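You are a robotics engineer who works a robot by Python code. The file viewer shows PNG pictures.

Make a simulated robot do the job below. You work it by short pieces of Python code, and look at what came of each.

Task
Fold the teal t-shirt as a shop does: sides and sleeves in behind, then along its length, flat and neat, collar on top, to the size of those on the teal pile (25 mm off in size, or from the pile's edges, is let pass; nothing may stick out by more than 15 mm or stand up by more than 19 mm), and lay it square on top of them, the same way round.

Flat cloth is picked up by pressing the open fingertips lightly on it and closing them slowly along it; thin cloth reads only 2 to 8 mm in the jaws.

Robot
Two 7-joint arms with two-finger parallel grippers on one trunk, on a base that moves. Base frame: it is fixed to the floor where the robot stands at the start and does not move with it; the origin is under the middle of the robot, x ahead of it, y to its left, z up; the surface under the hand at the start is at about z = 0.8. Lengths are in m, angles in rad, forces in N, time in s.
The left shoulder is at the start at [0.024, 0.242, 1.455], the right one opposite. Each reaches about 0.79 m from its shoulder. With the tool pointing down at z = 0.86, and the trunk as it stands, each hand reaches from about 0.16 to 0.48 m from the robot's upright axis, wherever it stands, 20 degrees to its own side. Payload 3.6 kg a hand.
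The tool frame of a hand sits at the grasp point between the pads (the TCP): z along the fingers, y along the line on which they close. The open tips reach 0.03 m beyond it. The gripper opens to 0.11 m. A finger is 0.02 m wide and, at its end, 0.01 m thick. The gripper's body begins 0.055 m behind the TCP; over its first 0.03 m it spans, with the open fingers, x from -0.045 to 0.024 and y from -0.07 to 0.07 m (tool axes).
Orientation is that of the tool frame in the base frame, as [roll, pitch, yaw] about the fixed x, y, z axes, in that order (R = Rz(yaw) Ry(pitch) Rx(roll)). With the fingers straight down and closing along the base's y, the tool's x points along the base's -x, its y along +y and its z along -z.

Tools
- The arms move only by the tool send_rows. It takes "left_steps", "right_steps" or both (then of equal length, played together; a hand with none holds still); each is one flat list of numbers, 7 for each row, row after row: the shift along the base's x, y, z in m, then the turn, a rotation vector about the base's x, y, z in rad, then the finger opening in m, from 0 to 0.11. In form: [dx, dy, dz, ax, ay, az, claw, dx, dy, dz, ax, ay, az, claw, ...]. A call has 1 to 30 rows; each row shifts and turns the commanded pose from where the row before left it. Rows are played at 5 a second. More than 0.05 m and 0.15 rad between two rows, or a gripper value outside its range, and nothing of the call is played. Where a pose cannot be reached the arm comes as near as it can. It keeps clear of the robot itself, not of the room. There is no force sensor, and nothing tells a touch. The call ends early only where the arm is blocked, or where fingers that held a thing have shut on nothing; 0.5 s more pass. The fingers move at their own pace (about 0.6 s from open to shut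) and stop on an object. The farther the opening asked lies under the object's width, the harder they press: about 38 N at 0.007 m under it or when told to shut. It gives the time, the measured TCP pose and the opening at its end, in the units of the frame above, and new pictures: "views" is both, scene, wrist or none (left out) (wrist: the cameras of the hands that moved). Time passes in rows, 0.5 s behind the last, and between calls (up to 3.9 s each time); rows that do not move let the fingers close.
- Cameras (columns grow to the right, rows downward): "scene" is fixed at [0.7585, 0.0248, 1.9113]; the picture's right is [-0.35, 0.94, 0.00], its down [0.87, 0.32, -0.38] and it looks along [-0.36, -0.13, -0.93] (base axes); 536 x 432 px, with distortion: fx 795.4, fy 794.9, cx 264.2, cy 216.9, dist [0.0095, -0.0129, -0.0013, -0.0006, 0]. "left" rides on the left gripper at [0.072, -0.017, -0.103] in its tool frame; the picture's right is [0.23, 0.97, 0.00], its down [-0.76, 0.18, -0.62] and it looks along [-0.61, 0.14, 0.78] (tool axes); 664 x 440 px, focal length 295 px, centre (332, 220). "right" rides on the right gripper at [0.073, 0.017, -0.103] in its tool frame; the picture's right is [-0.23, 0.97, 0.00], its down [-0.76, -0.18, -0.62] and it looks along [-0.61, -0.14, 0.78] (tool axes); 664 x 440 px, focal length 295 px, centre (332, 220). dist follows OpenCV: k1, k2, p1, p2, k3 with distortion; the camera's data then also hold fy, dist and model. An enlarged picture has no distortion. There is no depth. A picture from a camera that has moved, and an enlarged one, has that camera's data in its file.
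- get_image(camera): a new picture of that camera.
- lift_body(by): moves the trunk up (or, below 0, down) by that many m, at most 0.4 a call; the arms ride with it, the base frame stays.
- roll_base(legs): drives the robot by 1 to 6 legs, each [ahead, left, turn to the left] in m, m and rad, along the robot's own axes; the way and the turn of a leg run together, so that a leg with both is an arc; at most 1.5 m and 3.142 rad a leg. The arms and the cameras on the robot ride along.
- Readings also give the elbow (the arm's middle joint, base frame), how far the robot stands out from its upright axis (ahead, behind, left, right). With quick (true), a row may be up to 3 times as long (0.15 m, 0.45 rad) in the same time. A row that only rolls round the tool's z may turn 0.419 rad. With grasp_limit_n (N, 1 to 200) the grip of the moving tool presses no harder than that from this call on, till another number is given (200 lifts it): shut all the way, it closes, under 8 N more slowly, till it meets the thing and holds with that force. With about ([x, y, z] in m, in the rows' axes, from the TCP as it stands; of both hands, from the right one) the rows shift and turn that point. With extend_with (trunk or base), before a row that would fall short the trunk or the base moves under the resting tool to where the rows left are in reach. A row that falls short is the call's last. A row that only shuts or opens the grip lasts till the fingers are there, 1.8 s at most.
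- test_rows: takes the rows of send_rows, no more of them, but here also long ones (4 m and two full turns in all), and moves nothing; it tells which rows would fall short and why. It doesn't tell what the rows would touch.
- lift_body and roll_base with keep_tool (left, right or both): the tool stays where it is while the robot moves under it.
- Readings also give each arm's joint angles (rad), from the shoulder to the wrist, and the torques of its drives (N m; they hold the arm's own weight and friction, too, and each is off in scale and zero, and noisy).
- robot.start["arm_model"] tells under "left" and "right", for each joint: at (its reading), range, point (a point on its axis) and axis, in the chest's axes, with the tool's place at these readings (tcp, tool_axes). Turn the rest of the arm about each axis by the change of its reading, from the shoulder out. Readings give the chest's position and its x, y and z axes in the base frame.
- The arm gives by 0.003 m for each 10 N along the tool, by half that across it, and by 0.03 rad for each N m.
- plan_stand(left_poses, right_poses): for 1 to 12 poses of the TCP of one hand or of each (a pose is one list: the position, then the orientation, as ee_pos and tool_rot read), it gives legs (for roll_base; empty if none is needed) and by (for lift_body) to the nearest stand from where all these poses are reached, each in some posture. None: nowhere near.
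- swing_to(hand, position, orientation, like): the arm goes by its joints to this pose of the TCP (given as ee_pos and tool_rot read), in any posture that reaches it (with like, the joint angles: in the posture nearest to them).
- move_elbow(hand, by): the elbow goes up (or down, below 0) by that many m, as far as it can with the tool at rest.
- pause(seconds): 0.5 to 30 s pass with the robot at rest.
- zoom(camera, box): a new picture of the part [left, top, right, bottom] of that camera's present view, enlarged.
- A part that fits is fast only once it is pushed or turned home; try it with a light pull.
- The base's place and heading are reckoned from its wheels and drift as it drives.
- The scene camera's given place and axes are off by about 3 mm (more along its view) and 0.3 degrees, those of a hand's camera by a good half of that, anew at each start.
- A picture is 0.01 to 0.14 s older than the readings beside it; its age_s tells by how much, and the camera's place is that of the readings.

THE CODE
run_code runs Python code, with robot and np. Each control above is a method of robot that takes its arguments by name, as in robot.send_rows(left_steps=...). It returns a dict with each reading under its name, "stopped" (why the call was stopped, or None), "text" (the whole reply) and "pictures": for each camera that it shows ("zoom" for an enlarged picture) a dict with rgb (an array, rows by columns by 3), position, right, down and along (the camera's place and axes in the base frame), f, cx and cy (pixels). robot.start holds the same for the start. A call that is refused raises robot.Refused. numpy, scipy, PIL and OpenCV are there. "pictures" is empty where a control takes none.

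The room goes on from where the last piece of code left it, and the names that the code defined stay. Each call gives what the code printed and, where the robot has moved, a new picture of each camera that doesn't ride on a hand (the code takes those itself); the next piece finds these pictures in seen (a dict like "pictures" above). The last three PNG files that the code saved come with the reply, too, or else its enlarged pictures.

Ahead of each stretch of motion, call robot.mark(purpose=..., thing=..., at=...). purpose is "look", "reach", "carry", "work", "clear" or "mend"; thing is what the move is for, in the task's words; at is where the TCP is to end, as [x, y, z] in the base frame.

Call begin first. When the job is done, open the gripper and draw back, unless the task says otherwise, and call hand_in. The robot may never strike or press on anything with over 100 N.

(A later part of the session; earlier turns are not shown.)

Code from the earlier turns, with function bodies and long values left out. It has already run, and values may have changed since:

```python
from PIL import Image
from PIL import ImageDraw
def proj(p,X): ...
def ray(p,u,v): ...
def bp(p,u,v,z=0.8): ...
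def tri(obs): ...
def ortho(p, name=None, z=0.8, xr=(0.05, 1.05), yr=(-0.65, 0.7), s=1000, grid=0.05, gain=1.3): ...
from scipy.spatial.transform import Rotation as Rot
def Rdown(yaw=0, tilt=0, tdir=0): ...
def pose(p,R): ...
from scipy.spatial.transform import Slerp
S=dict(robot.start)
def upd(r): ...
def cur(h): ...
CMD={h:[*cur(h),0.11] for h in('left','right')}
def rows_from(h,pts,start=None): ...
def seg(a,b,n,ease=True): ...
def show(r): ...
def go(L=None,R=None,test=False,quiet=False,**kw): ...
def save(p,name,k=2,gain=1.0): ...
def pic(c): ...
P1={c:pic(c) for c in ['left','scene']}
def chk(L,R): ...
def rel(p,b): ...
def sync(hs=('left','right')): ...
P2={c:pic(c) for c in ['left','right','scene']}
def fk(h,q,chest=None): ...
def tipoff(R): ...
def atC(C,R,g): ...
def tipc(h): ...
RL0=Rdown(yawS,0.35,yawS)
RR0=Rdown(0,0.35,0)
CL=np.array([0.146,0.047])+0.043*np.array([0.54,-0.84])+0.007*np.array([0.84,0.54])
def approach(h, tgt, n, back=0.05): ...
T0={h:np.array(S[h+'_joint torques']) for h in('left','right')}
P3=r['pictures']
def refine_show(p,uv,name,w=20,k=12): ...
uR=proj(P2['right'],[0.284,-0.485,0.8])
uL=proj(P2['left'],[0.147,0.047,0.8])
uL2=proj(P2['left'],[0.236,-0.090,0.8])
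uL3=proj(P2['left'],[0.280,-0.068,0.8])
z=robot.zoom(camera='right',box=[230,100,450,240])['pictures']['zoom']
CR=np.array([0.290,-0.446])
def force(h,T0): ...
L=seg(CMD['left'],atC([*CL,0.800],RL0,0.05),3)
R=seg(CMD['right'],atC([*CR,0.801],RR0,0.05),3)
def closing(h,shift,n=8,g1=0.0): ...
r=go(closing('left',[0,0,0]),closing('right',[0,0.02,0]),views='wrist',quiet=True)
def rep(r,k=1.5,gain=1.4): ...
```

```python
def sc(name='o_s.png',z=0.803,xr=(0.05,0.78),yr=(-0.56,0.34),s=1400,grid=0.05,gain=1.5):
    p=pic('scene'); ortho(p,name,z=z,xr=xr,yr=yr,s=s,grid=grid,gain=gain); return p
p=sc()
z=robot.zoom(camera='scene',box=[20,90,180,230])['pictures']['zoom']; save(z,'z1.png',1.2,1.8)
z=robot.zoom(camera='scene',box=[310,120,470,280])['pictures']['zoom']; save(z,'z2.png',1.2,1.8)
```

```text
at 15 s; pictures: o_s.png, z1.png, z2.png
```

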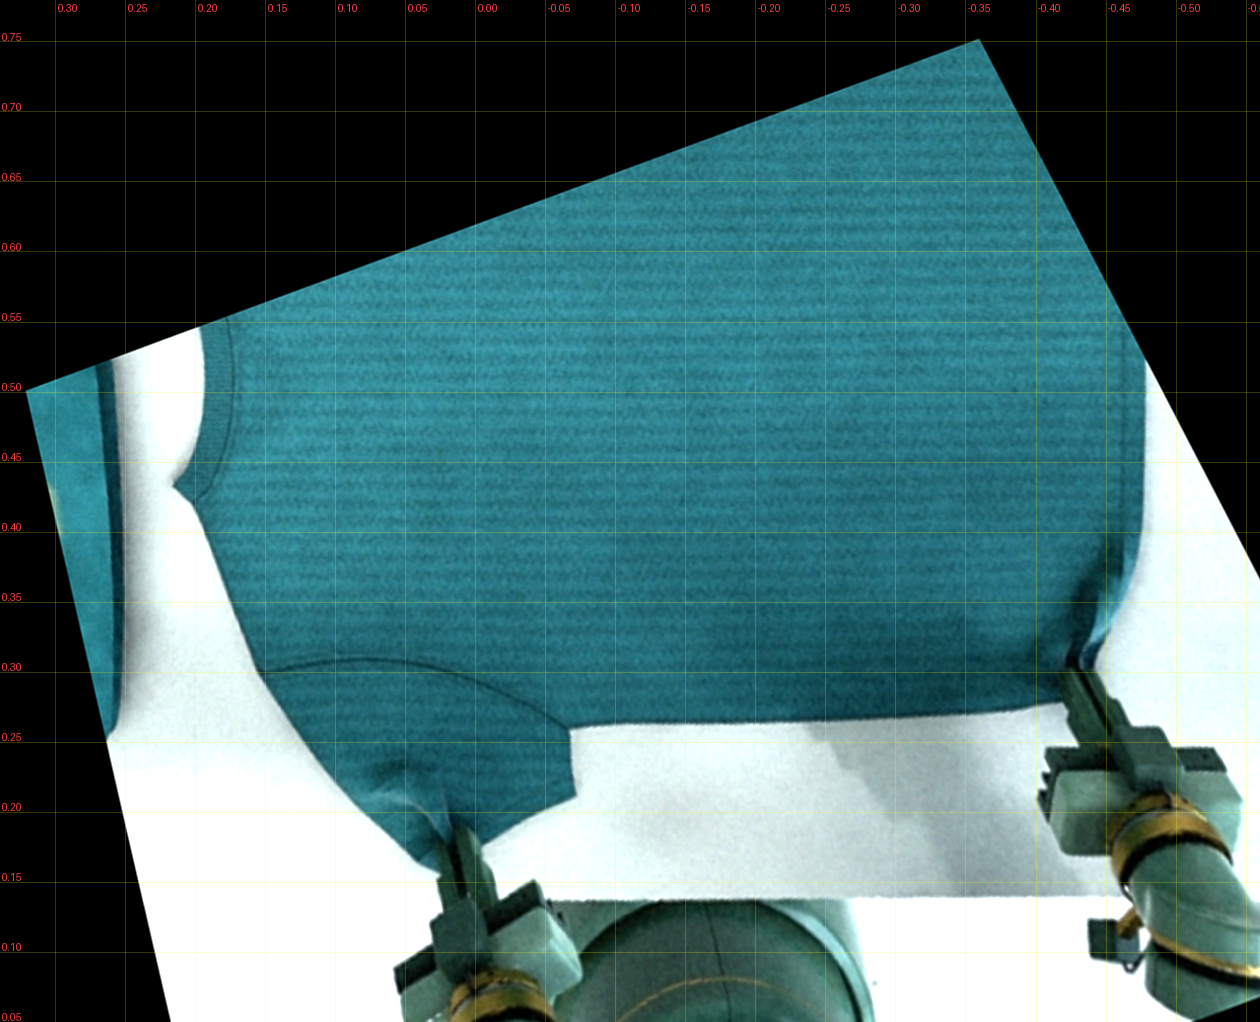

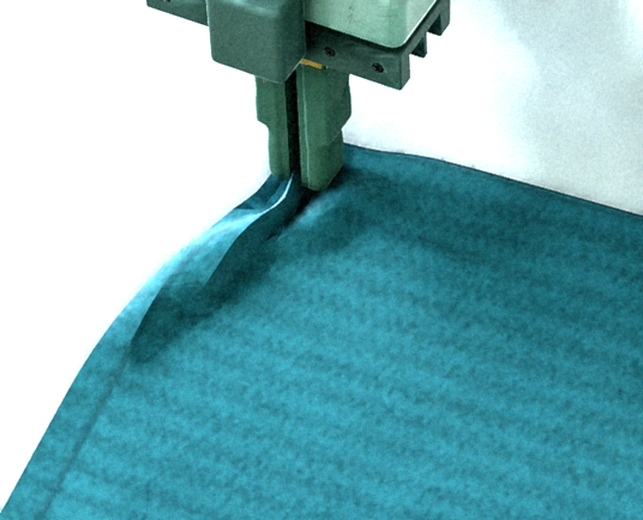

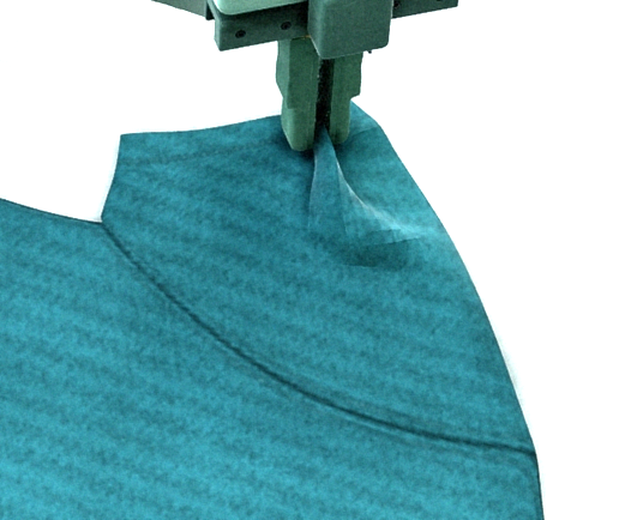

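```python
from scipy.interpolate import CubicSpline, PchipInterpolator
def atT(T,R,g): return [np.asarray(T,float)-0.03*R.as_matrix()[:,2],R,g]
def cT(h): return CMD[h][0]+0.03*CMD[h][1].as_matrix()[:,2]
def path(h,way,n,ts=None,ease=0.5,first=None):
    # way: list of (tip point, R, grip); smooth curve from the commanded pose
    W=[first or (cT(h),CMD[h][1],CMD[h][2])]+list(way)
    ts=np.array(ts if ts is not None else np.linspace(0,1,len(W)))
    f=PchipInterpolator(ts,np.array([w[0] for w in W],float)); sl=Slerp(ts,Rot.concatenate([w[1] for w in W])); o=[]
    for i in range(1,n+1):
        t=i/n; t=(1-ease)*t+ease*t*t*(3-2*t); t=min(t,1)
        o.append(atT(f(t),sl(t),float(np.interp(t,ts,[w[2] for w in W]))))
    return o
Ry=lambda a: Rot.from_euler('y',a)
print(cT('left'),cT('right'))
TL,TR=cT('left'),cT('right')
L=path('left',[([TL[0]-0.015,TL[1],0.822],Ry(0.12)*RL0,0),([0.04,TL[1],0.85],Ry(0.62)*RL0,0)],12,[0,0.2,1])
R=path('right',[([TR[0]-0.015,TR[1],0.816],Ry(0.08)*RR0,0),([0.152,TR[1],0.826],Ry(0.40)*RR0,0)],12,[0,0.2,1])
t=go(L,R,test=True)
if 'every row' in t['text']:
    robot.mark(purpose='work',thing='teal t-shirt, draw it into reach',at=[float(x) for x in L[-1][0]])
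    r=go(L,R,views='wrist'); rep(r); p=sc(xr=(-0.05,0.78),s=1300)
```

```text
[0.1830018  0.01973973 0.80342898] [ 0.29939373 -0.426       0.80442898]
every row is in reach
stopped: None
  clock 17.3
  left_ee_pos [0.0491, 0.0135, 0.879]
  left_tool_rot [2.819, -0.181, -2.597]
  left_grip_width 0.0038
  left_joint angles [0.735, 0.892, -1.395, 2.339, 1.864, -2.246, 2.744]
  left_elbow [0.0368, 0.258, 1.0821]
  right_ee_pos [0.1526, -0.4264, 0.8542]
  right_tool_rot [3.141, -0.05, -3.142]
  right_grip_width 0.0035
  right_joint angles [0.501, 0.867, -1.005, 2.175, 1.485, -1.981, 1.74]
  right_elbow [0.009, -0.672, 1.0581]
  chest position [-0.1146, -0.2093, 1.2555]
  robot x, y, heading [-0.1461, -0.2068, 0.008]
left pos [0.0491, 0.0135, 0.879] err [-0.0002 -0.0007  0.001 ] grip 0.0038
right pos [0.1526, -0.4264, 0.8542] err [-0.0009 -0.0004 -0.0018] grip 0.0035
at 18 s; pictures: scene, left.png, right.png, o_s.png
```

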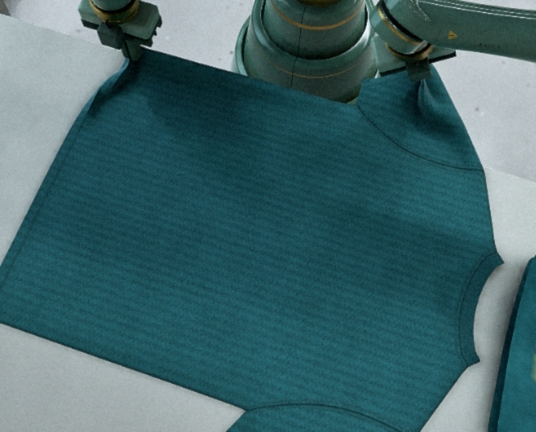

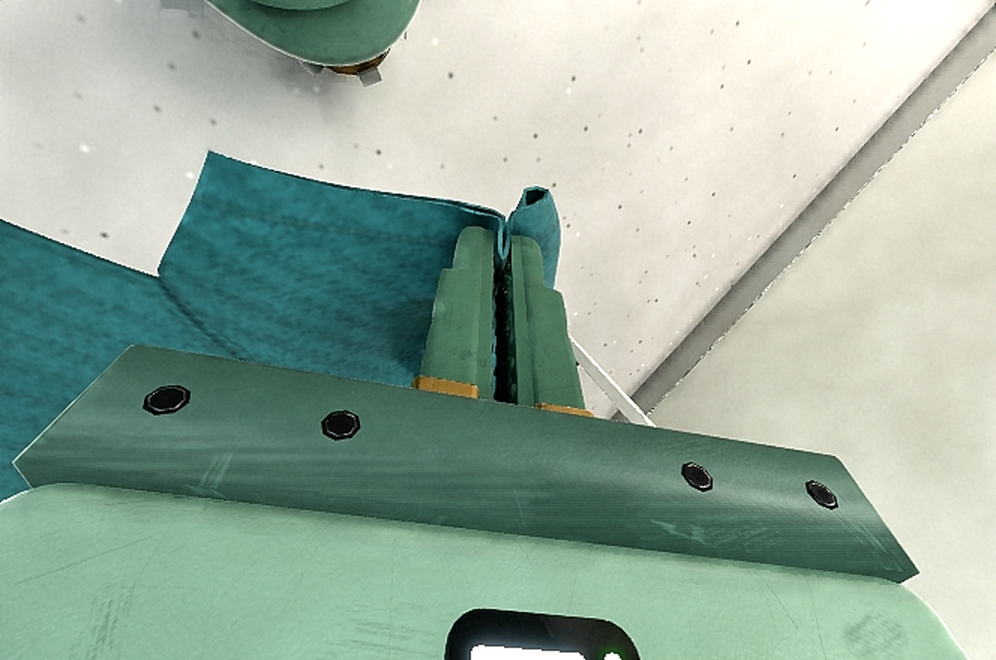

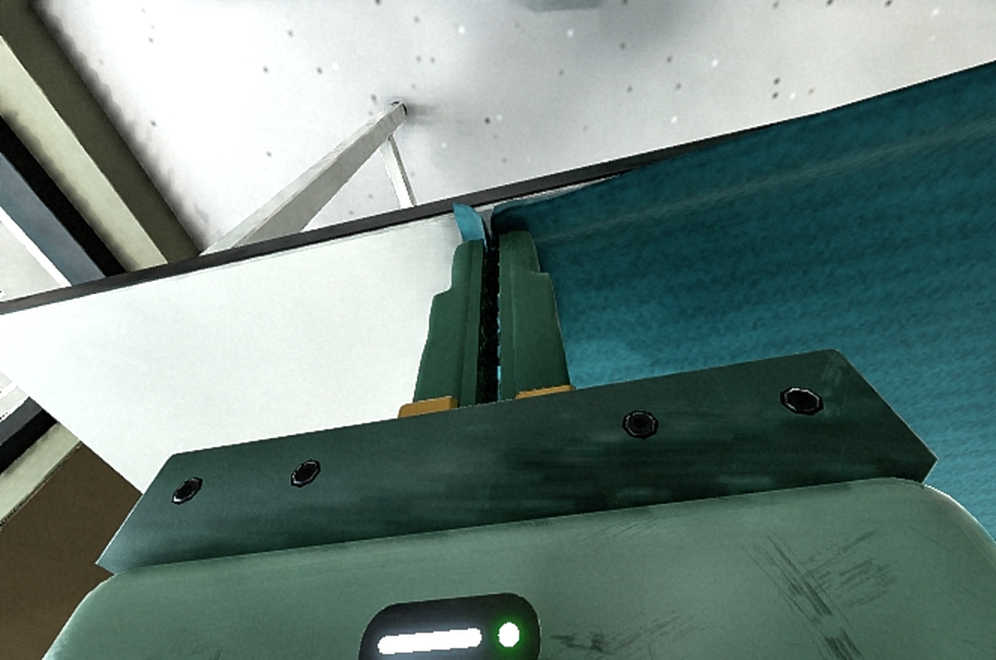

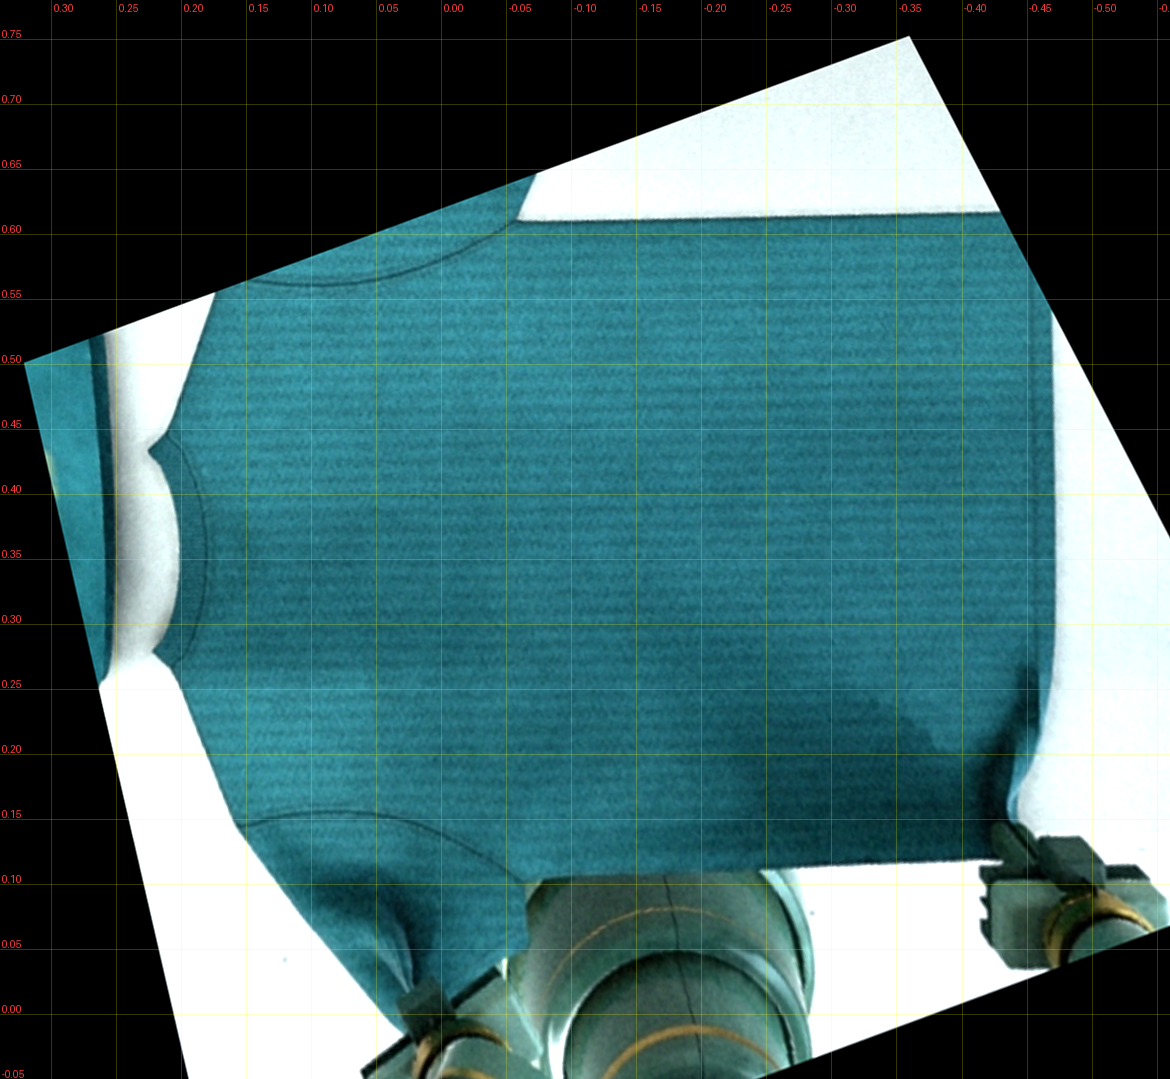

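```python
z=robot.zoom(camera='scene',box=[190,0,440,160])['pictures']['zoom']; save(z,'z1.png',1.6,1.5)
a=Image.fromarray(np.clip(P1['scene']['rgb'][0:190,290:536]*1.5,0,255).astype('u1')).resize((984,760),Image.LANCZOS); d=ImageDraw.Draw(a)
for zz,col in[(0.5,'blue'),(0.8,'red'),(1.0,'yellow'),(1.2,'white')]:
    th=np.linspace(0,2*np.pi,60); u,v=proj(P1['scene'],np.c_[0.1*np.cos(th),0.1*np.sin(th),np.full(60,zz)]); d.line(list(zip((u-290)*4,v*4)),fill=col)
a.save('a.png')
a=Image.fromarray(np.clip(P2['scene']['rgb'][0:190,190:436]*1.5,0,255).astype('u1')).resize((984,760),Image.LANCZOS); d=ImageDraw.Draw(a)
for zz,col in[(0.5,'blue'),(0.8,'red'),(1.0,'yellow'),(1.2,'white')]:
    u,v=proj(P2['scene'],np.c_[-0.146+0.1*np.cos(th),-0.208+0.1*np.sin(th),np.full(60,zz)]); d.line(list(zip((u-190)*4,v*4)),fill=col)
a.save('b.png')
```

```text
at 18 s; pictures: z1.png, a.png, b.png
```

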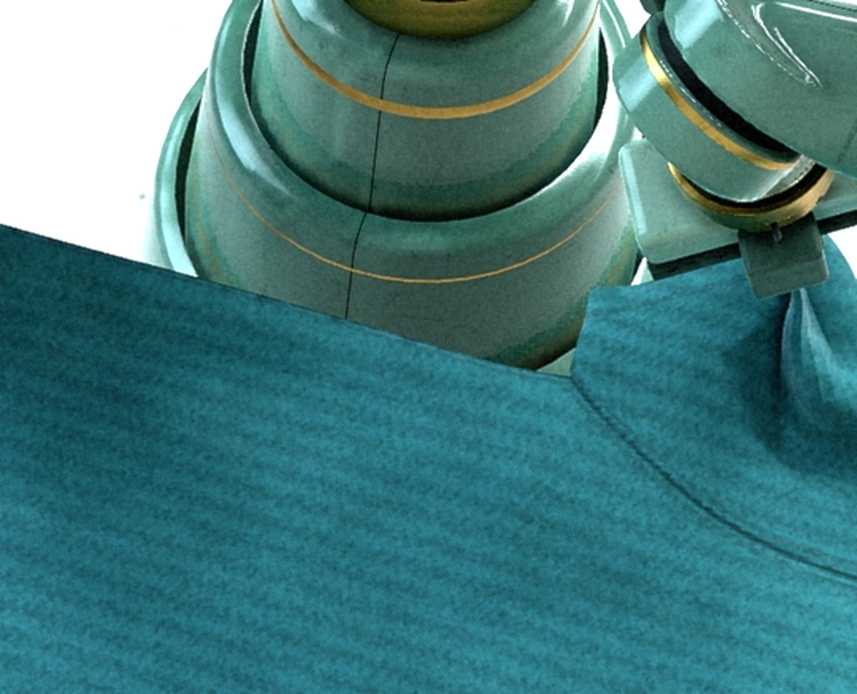

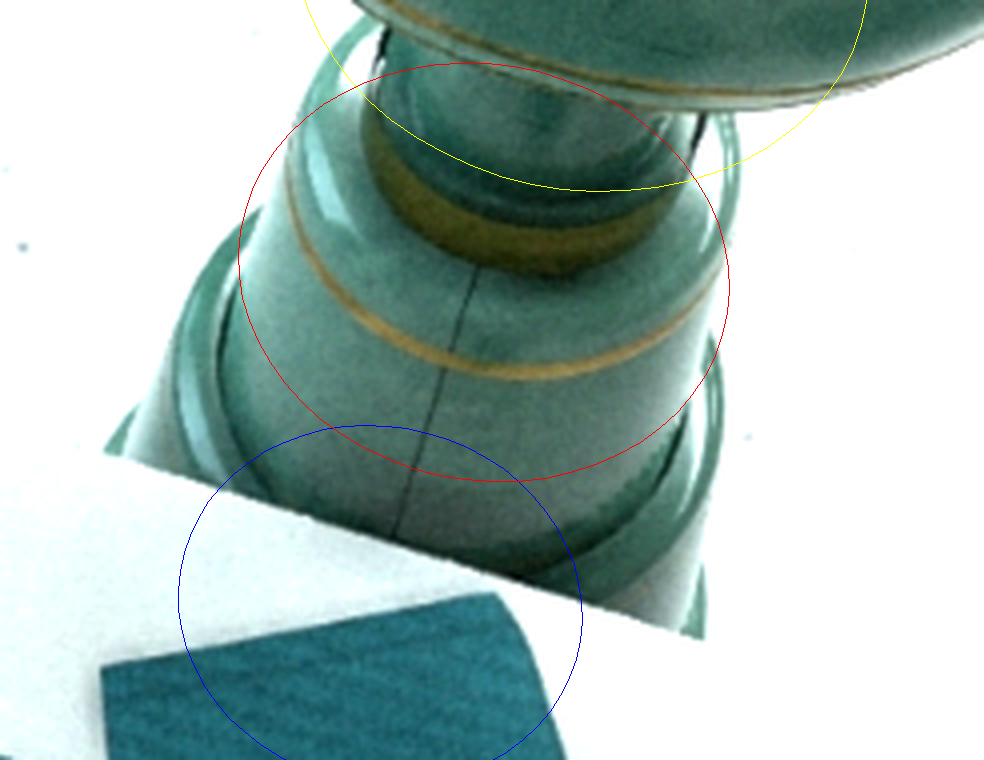

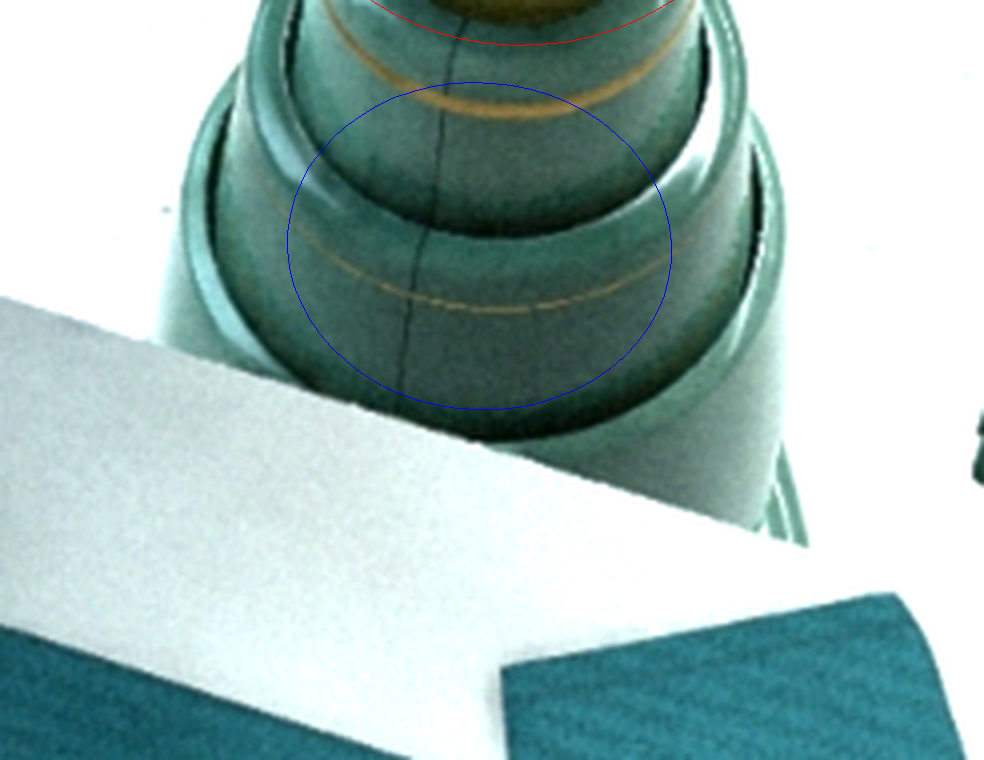

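```python
yL,yR=TL[1]+0.003,TR[1]+0.001
L=path('left',[([0.125,yL,0.92],Ry(0.66)*RL0,0),([0.222,yL,0.962],Ry(0.72)*RL0,0)],10)
R=path('right',[([0.188,yR,0.848],Ry(0.55)*RR0,0),([0.228,yR,0.860],Ry(0.70)*RR0,0)],10)
t=go(L,R,test=True)
if 'every row' in t['text']:
    robot.mark(purpose='work',thing='teal t-shirt, fold near side and sleeve in',at=[float(x) for x in L[-1][0]])
    r=go(L,R,views='wrist'); rep(r); p=sc(xr=(0.05,0.78),s=1300)
```

```text
every row is in reach
stopped: None
  clock 20.5
  left_ee_pos [0.2337, 0.0162, 0.9892]
  left_tool_rot [2.763, -0.261, -2.59]
  left_grip_width 0.0038
  left_joint angles [1.408, 0.724, -1.532, 1.798, 2.506, -2.354, 2.482]
  left_elbow [0.1481, 0.2191, 1.1911]
  right_ee_pos [0.2378, -0.4254, 0.887]
  right_tool_rot [3.14, -0.349, -3.141]
  right_grip_width 0.0035
  right_joint angles [0.873, 0.695, -1.082, 1.707, 2.07, -2.253, 1.709]
  right_elbow [0.0971, -0.6289, 1.0811]
  chest position [-0.1146, -0.2093, 1.2549]
  robot x, y, heading [-0.1462, -0.2068, 0.008]
left pos [0.2337, 0.0162, 0.9892] err [-0.0004 -0.001   0.0003] grip 0.0038
right pos [0.2378, -0.4254, 0.887] err [-0.0005 -0.0004 -0.0012] grip 0.0035
at 21 s; pictures: scene, left.png, right.png, o_s.png
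```

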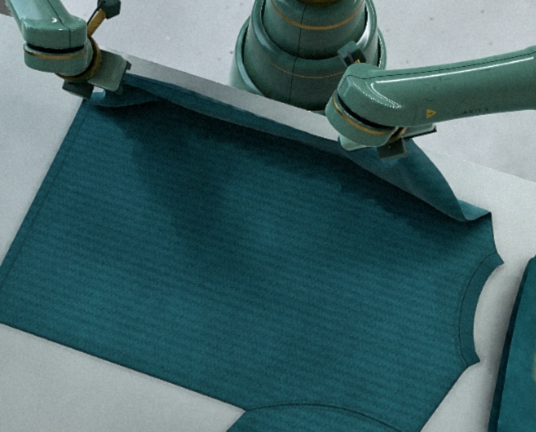

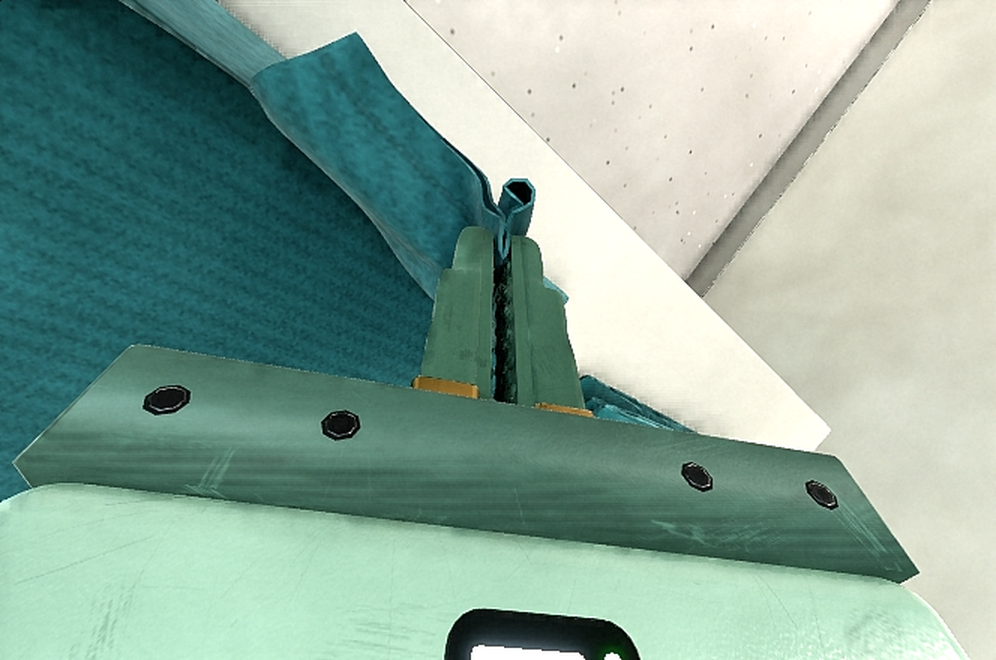

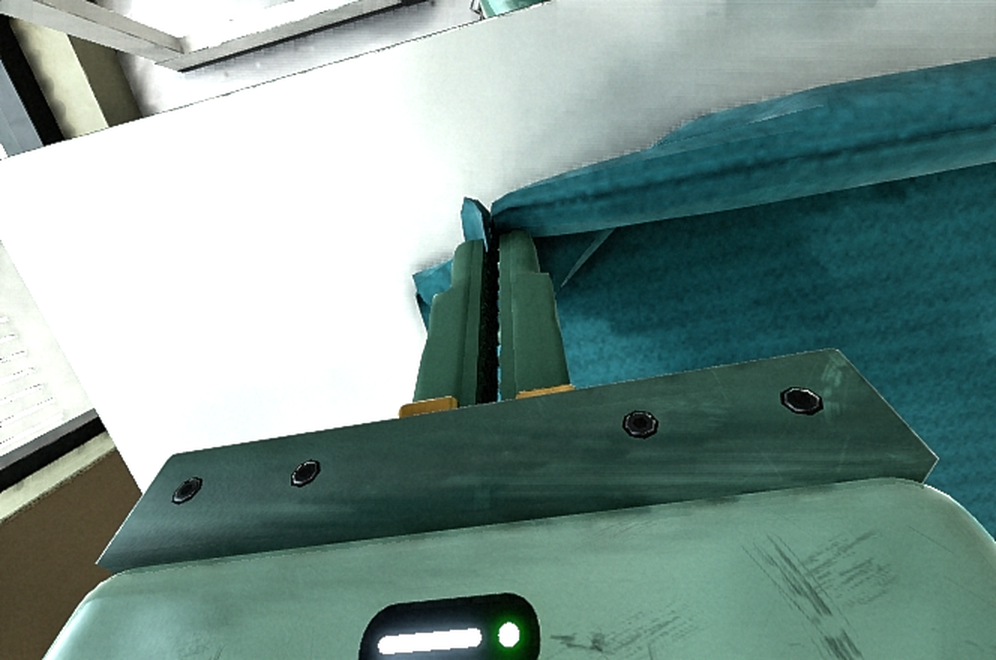

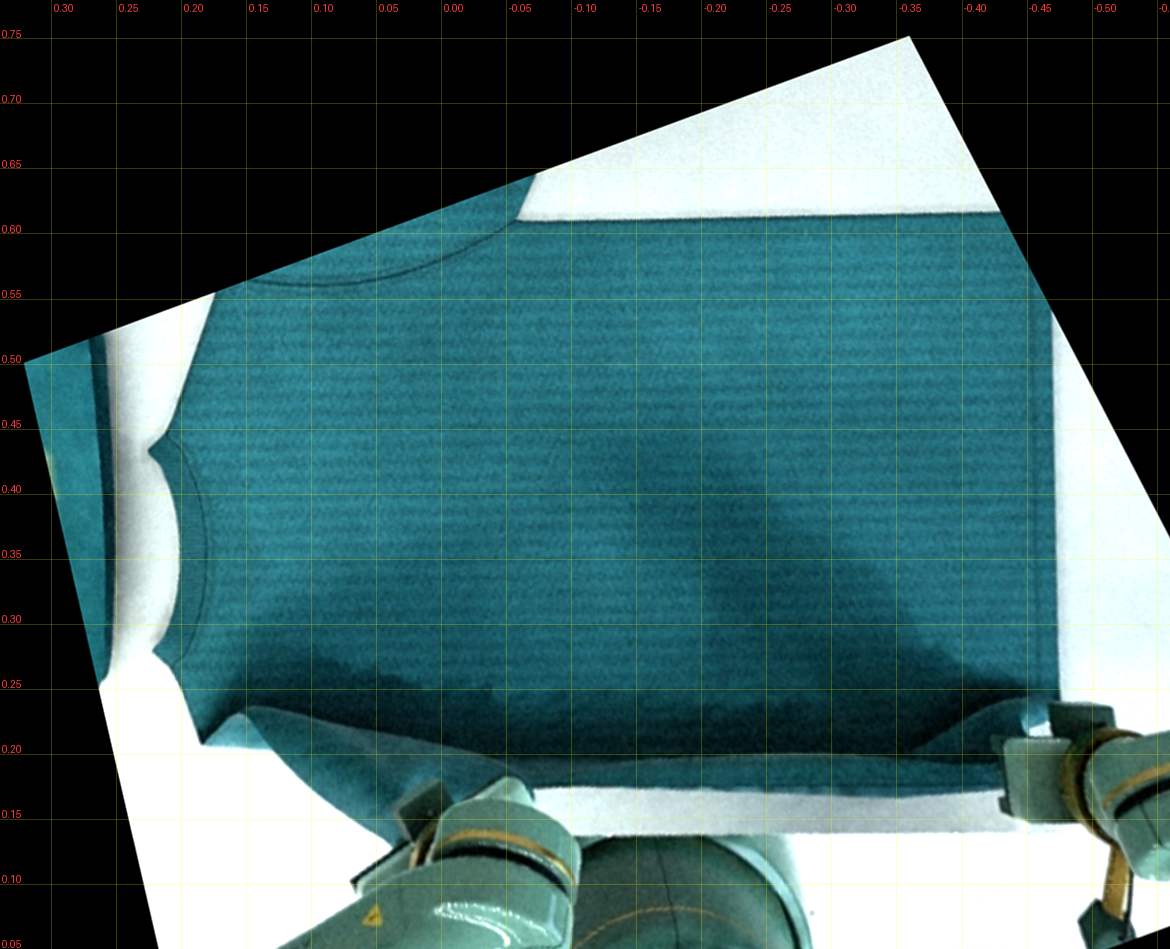

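```python
z=robot.zoom(camera='scene',box=[50,30,290,190])['pictures']['zoom']; save(z,'z1.png',1.8,1.9)
z=robot.zoom(camera='scene',box=[280,90,520,270])['pictures']['zoom']; save(z,'z2.png',1.8,1.9)
pr=pic('right')
for zz in(0.0,): print('leg',bp(P3['left'],763/1.5,160/1.5,0))
```

```text
leg [0.17628244 0.79466517 0.        ]
at 21 s; pictures: z1.png, z2.png
```

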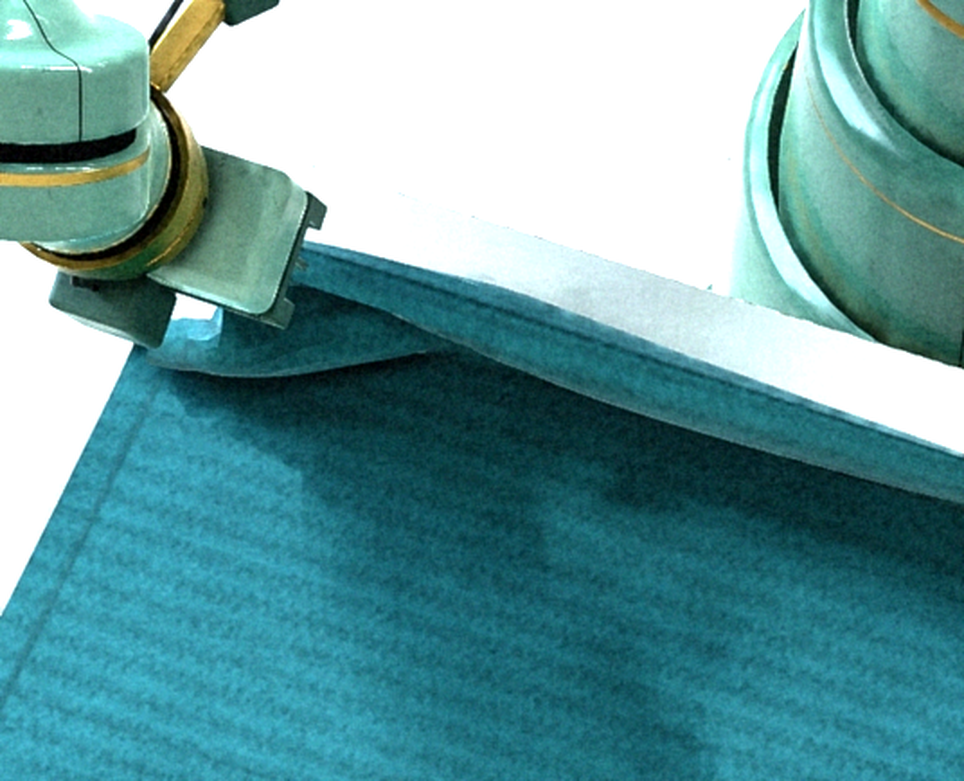

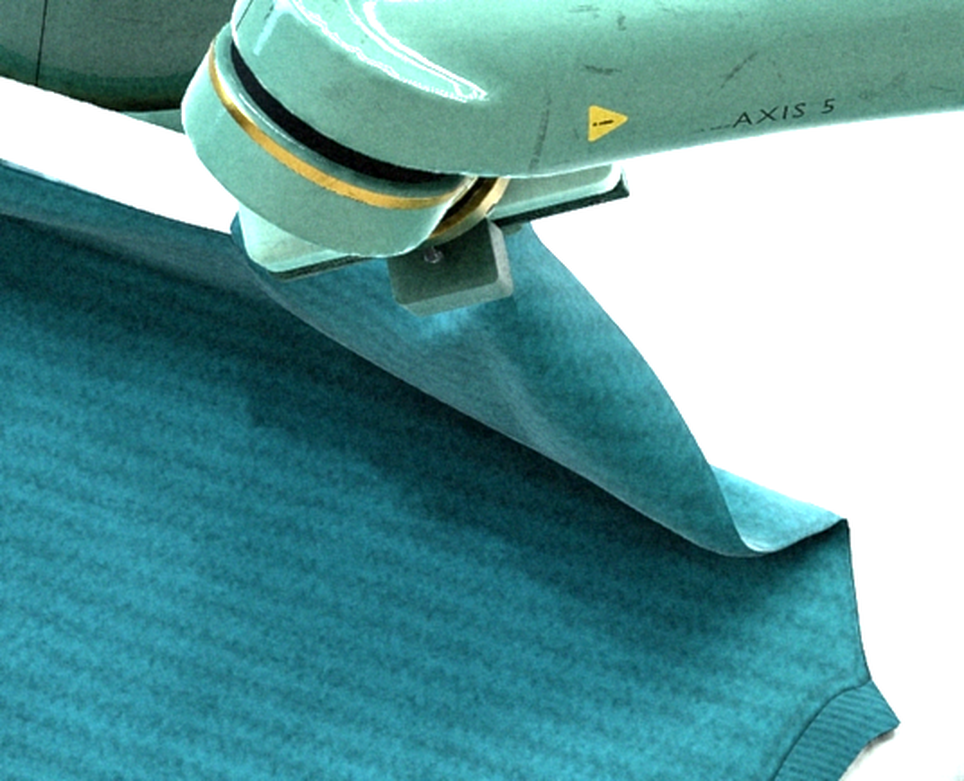

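```python
robot.mark(purpose='work',thing='teal t-shirt, fold near side and sleeve in',at=[float(x) for x in CMD['left'][0]])
r=upd(robot.roll_base(legs=[[0.14,0,0]],keep_tool='both')); print(r['text'])
for h in('left','right'): print(cur(h)[0]-CMD[h][0])
sync()
for pl_,pr_ in [(1.1,1.3),(1.2,1.4),(1.3,1.5)]:
    L=path('left',[([0.31,yL,0.915],Ry((0.72+pl_)/2+0.1)*RL0,0),([0.385,yL,0.83],Ry(pl_)*RL0,0)],10)
    R=path('right',[([0.26,yR,0.855],Ry((0.7+pr_)/2+0.1)*RR0,0),([0.285,yR,0.83],Ry(pr_)*RR0,0)],10)
    t=go(L,R,test=True)
```

```text
clock: 24.6
left_ee_pos: [0.2361, 0.0155, 0.9882]
left_tool_rot: [2.763, -0.269, -2.59]
left_grip_width: 0.0038
left_joint angles: [1.349, 0.908, -1.597, 2.344, 2.398, -2.182, 2.735]
left_joint torques: [9.18, 2.21, 4.08, 1.84, 0.52, 0.06, 0.02]
left_elbow: [0.2479, 0.262, 1.1861]
right_ee_pos: [0.2389, -0.4265, 0.8865]
right_tool_rot: [3.14, -0.349, 3.14]
right_grip_width: 0.0035
right_joint angles: [0.634, 0.918, -1.107, 2.227, 1.93, -2.136, 1.927]
right_joint torques: [7.74, 5.28, 5.11, 3.88, 0.37, 0.08, -0.04]
right_elbow: [0.1669, -0.6819, 1.079]
trunk travel left (down, up): [-0.368, 0.395]
robot x, y, heading: [-0.0099, -0.2102, 0.003]
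stands out: [0.38, 0.28, 0.53, 0.54]
chest position: [0.0274, -0.2088, 1.2546]
chest axes: [[0.9955, 0.0034, -0.0947], [-0.0034, 1.0, 0.0], [0.0947, 0.0003, 0.9955]]
[ 0.00202325 -0.00167699 -0.00069253]
[ 0.00061307 -0.0015     -0.00168118]
every row is in reach
every row is in reach
left hand would fall short: row 9 (row 9: joint 5 at its end (1 is at the shoulder); short by 0.007 m and 0.017 rad; the last pose is in reach with the trunk moved by -0.1 m; with extend_with the robot looks for a place from which the rows are in reach)
right hand would fall short: row 10 (row 10: joint 5 at its end (1 is at the shoulder); short by 0.006 m and 0.052 rad; another posture of the arm reaches the last pose; with extend_with the robot looks for a place from which the rows are in reach)
at 26 s; pictures: scene
```

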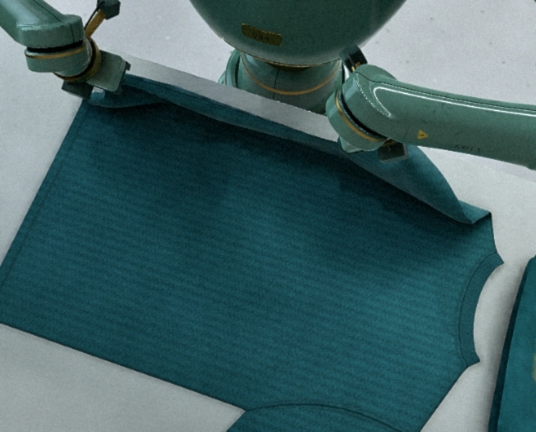

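```python
def lowest(c,h):
    M=c[1].as_matrix(); sy=-1 if h=='left' else 1
    pts=[[x,y,z] for x in(-0.045,0.024) for y in(-0.07,0.07) for z in(-0.055,-0.085)]
    body=min((c[0]+M@np.array(p))[2] for p in pts); cam=(c[0]+M@np.array([0.072,0.017*sy,-0.103]))[2]-0.03
    wr=(c[0]+M@np.array([0,0,-0.19]))[2]-0.06
    return round(body,3),round(cam,3),round(wr,3)
L=path('left',[([0.31,yL,0.925],Ry(1.06)*RL0,0),([0.38,yL,0.85],Ry(1.2)*RL0,0)],10)
R=path('right',[([0.262,yR,0.86],Ry(1.15)*RR0,0),([0.287,yR,0.838],Ry(1.38)*RR0,0)],10)
print(lowest(L[-1],'left'),lowest(R[-1],'right'))
t=go(L,R,test=True)
if 'every row' in t['text']:
    robot.mark(purpose='work',thing='teal t-shirt, fold near side and sleeve in',at=[float(x) for x in L[-1][0]])
    r=go(L,R,views='wrist'); rep(r); p=sc(xr=(0.05,0.78),s=1300)
```

```text
(np.float64(0.839), np.float64(0.937), np.float64(0.924)) (np.float64(0.843), np.float64(0.938), np.float64(0.891))
every row is in reach
stopped: None
  clock 28.0
  left_ee_pos [0.4023, 0.0171, 0.8689]
  left_tool_rot [2.452, -0.66, -2.447]
  left_grip_width 0.0037
  left_joint angles [1.241, 0.304, -1.738, 0.838, 2.775, -2.55, 2.053]
  left_elbow [0.322, 0.0999, 1.1222]
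  right_ee_pos [0.3121, -0.4245, 0.8543]
  right_tool_rot [-3.136, -1.028, 3.137]
  right_grip_width 0.0035
  right_joint angles [1.023, 0.545, -1.517, 1.237, 2.773, -2.468, 1.709]
  right_elbow [0.2742, -0.5863, 1.0849]
  chest position [0.0263, -0.2087, 1.2541]
  robot x, y, heading [-0.01, -0.2101, 0.003]
left pos [0.4023, 0.0171, 0.8689] err [-0.0008 -0.0001  0.0006] grip 0.0037
right pos [0.3121, -0.4245, 0.8543] err [-0.0006  0.0005  0.0009] grip 0.0035
at 28 s; pictures: scene, left.png, right.png, o_s.png
```

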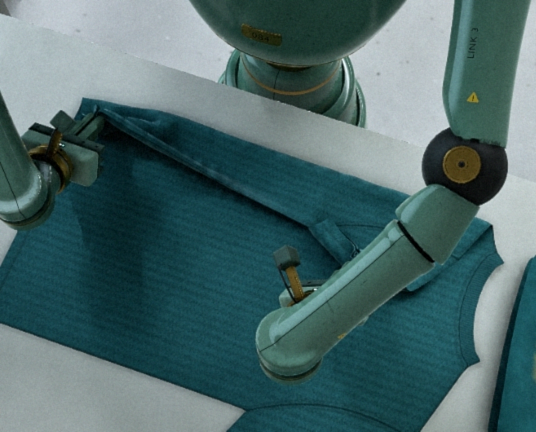

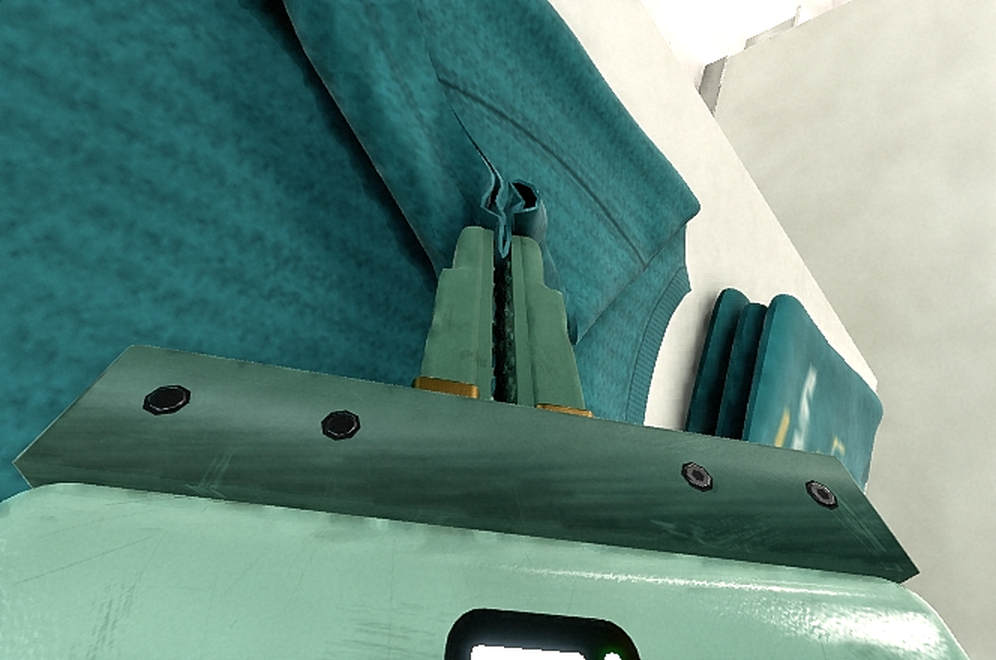

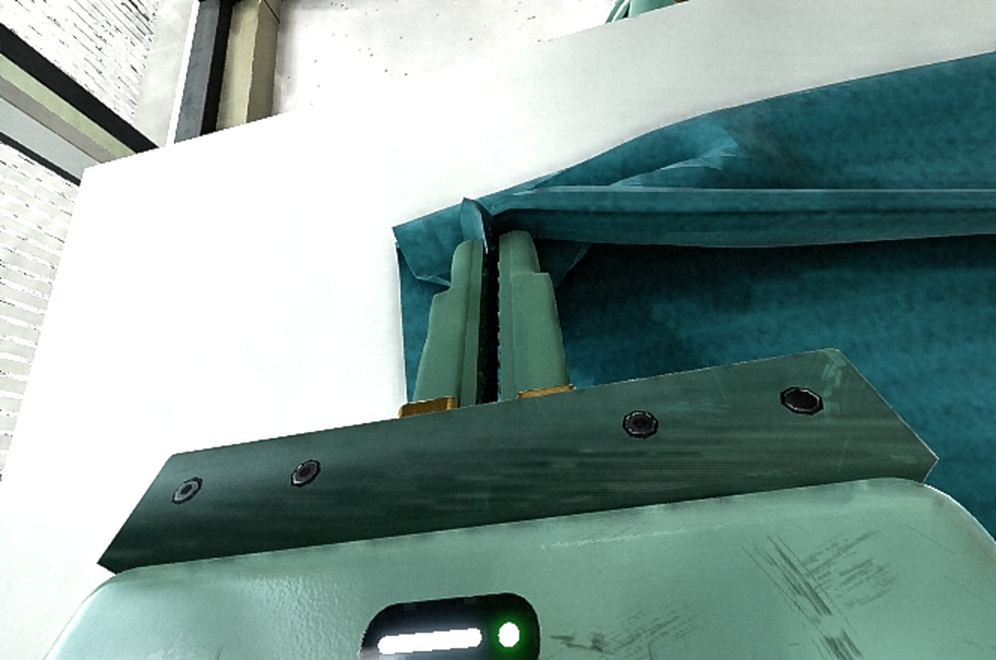

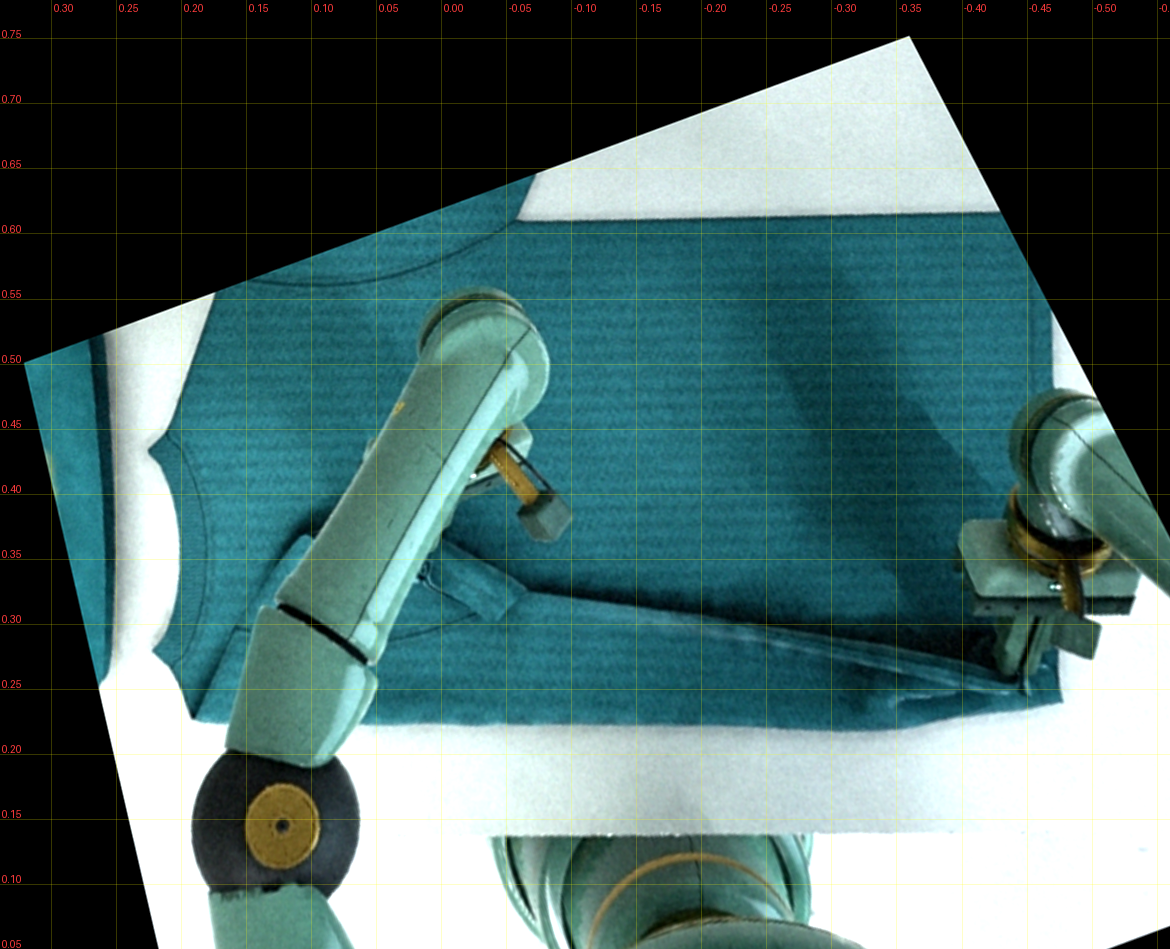

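```python
z=robot.zoom(camera='scene',box=[60,70,260,210])['pictures']['zoom']; save(z,'z1.png',1.6,1.9)
z=robot.zoom(camera='scene',box=[280,170,480,310])['pictures']['zoom']; save(z,'z2.png',1.6,1.9)
z=robot.zoom(camera='left',box=[180,0,480,260])['pictures']['zoom']; save(z,'z3.png',1.6,1.7)
```

```text
at 28 s; pictures: z1.png, z2.png, z3.png
```

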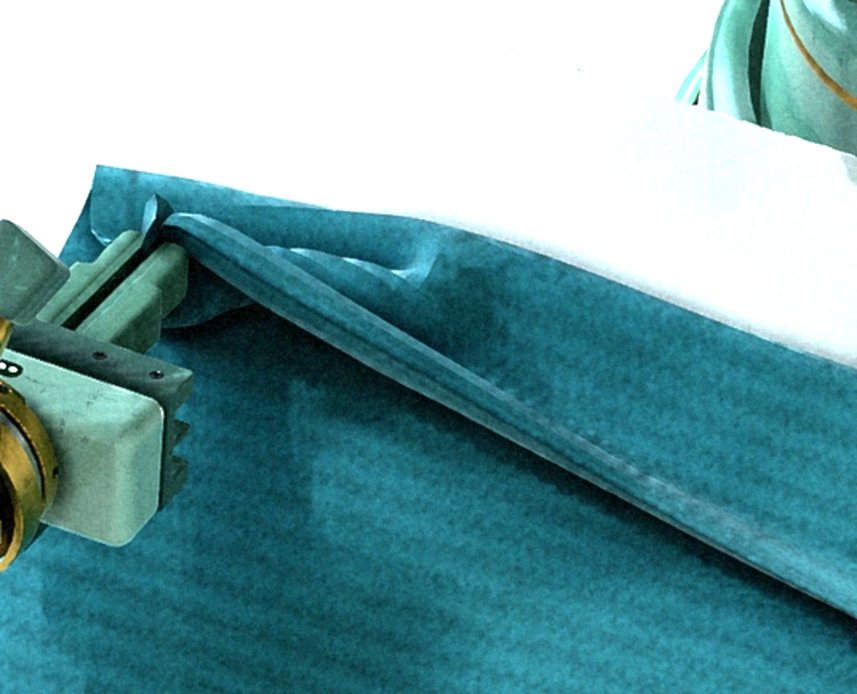

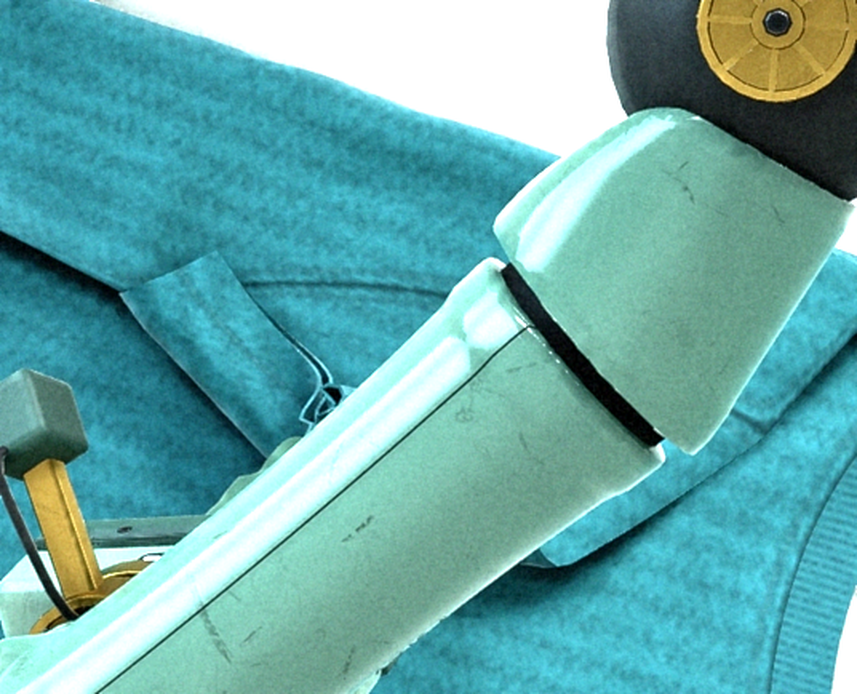

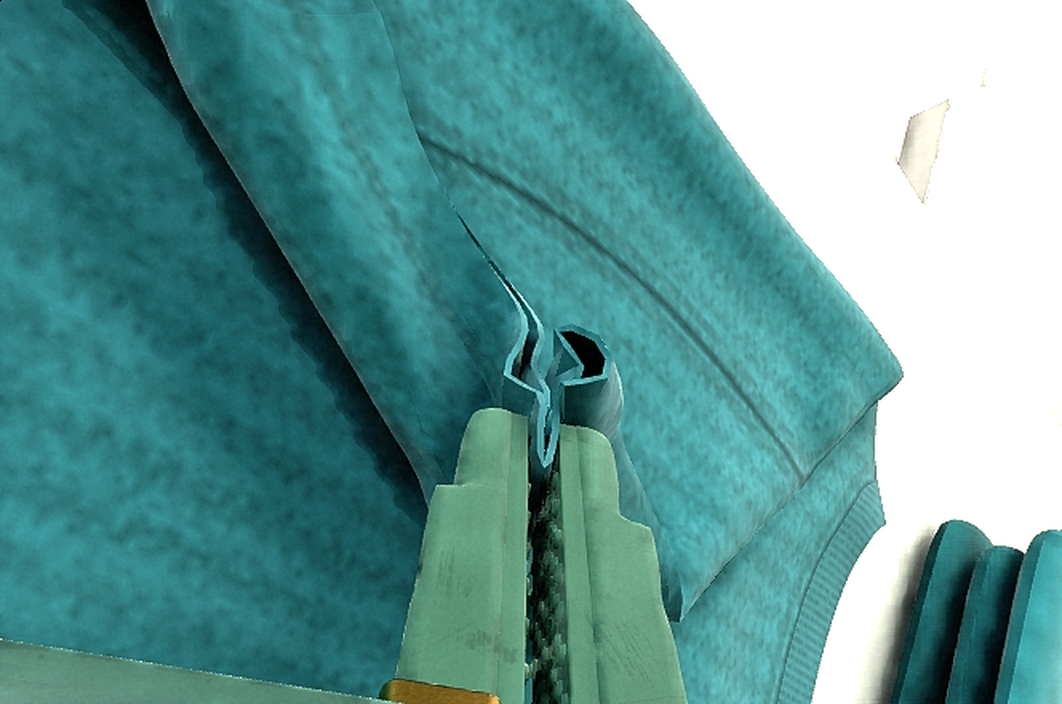

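```python
L=path('left',[([0.395,yL,0.838],Ry(1.2)*RL0,0),([0.403,yL,0.834],Ry(1.18)*RL0,0.035),([0.44,yL,0.845],Ry(1.0)*RL0,0.05),([0.49,yL,0.91],Ry(0.55)*RL0,0.05)],14,[0,0.18,0.45,0.7,1],ease=0.2)
R=path('right',[([0.293,yR-0.005,0.832],Ry(1.38)*RR0,0),([0.302,yR-0.02,0.828],Ry(1.38)*RR0,0.035),([0.34,yR-0.022,0.835],Ry(1.2)*RR0,0.05),([0.41,yR-0.015,0.90],Ry(0.65)*RR0,0.05)],14,[0,0.18,0.45,0.7,1],ease=0.2)
def fixg(P_):
    for c in P_:
        if 0<c[2]<0.008: c[2]=0.0
    return P_
fixg(L);fixg(R)
print([lowest(c,'left')[0] for c in L],[lowest(c,'right')[0] for c in R],[round(c[2],3) for c in L])
t=go(L,R,test=True)
if 'every row' in t['text']:
    robot.mark(purpose='clear',thing='teal t-shirt, near side',at=[float(x) for x in L[-1][0]])
    r=go(L,R,views='wrist'); rep(r); p=sc(xr=(0.05,0.78),s=1300)
```

```text
[np.float64(0.834), np.float64(0.829), np.float64(0.827), np.float64(0.826), np.float64(0.825), np.float64(0.825), np.float64(0.83), np.float64(0.838), np.float64(0.849), np.float64(0.863), np.float64(0.886), np.float64(0.912), np.float64(0.939), np.float64(0.966)] [np.float64(0.841), np.float64(0.839), np.float64(0.837), np.float64(0.835), np.float64(0.834), np.float64(0.833), np.float64(0.837), np.float64(0.844), np.float64(0.852), np.float64(0.865), np.float64(0.888), np.float64(0.914), np.float64(0.941), np.float64(0.968)] [0.0, 0.0, 0.0, 0.011, 0.021, 0.031, 0.038, 0.043, 0.047, 0.05, 0.05, 0.05, 0.05, 0.05]
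every row is in reach
stopped: None
  clock 31.8
  left_ee_pos [0.4969, 0.0171, 0.9389]
  left_tool_rot [2.857, -0.12, -2.606]
  left_grip_width 0.0509
  left_joint angles [1.405, 0.51, -1.571, 1.276, 2.136, -2.084, 2.005]
  left_elbow [0.3212, 0.16, 1.179]
  right_ee_pos [0.4183, -0.4401, 0.9291]
  right_tool_rot [3.14, -0.302, 3.14]
  right_grip_width 0.0501
  right_joint angles [1.096, 0.733, -1.215, 1.649, 2.157, -2.189, 1.637]
  right_elbow [0.2629, -0.6379, 1.1271]
  chest position [0.0265, -0.2088, 1.2541]
  robot x, y, heading [-0.01, -0.2102, 0.003]
left pos [0.4969, 0.0171, 0.9389] err [-0.0005 -0.0001  0.0004] grip 0.0509
right pos [0.4183, -0.4401, 0.9291] err [-0.0006 -0.0001  0.0004] grip 0.0501
at 32 s; pictures: scene, left.png, right.png, o_s.png
```

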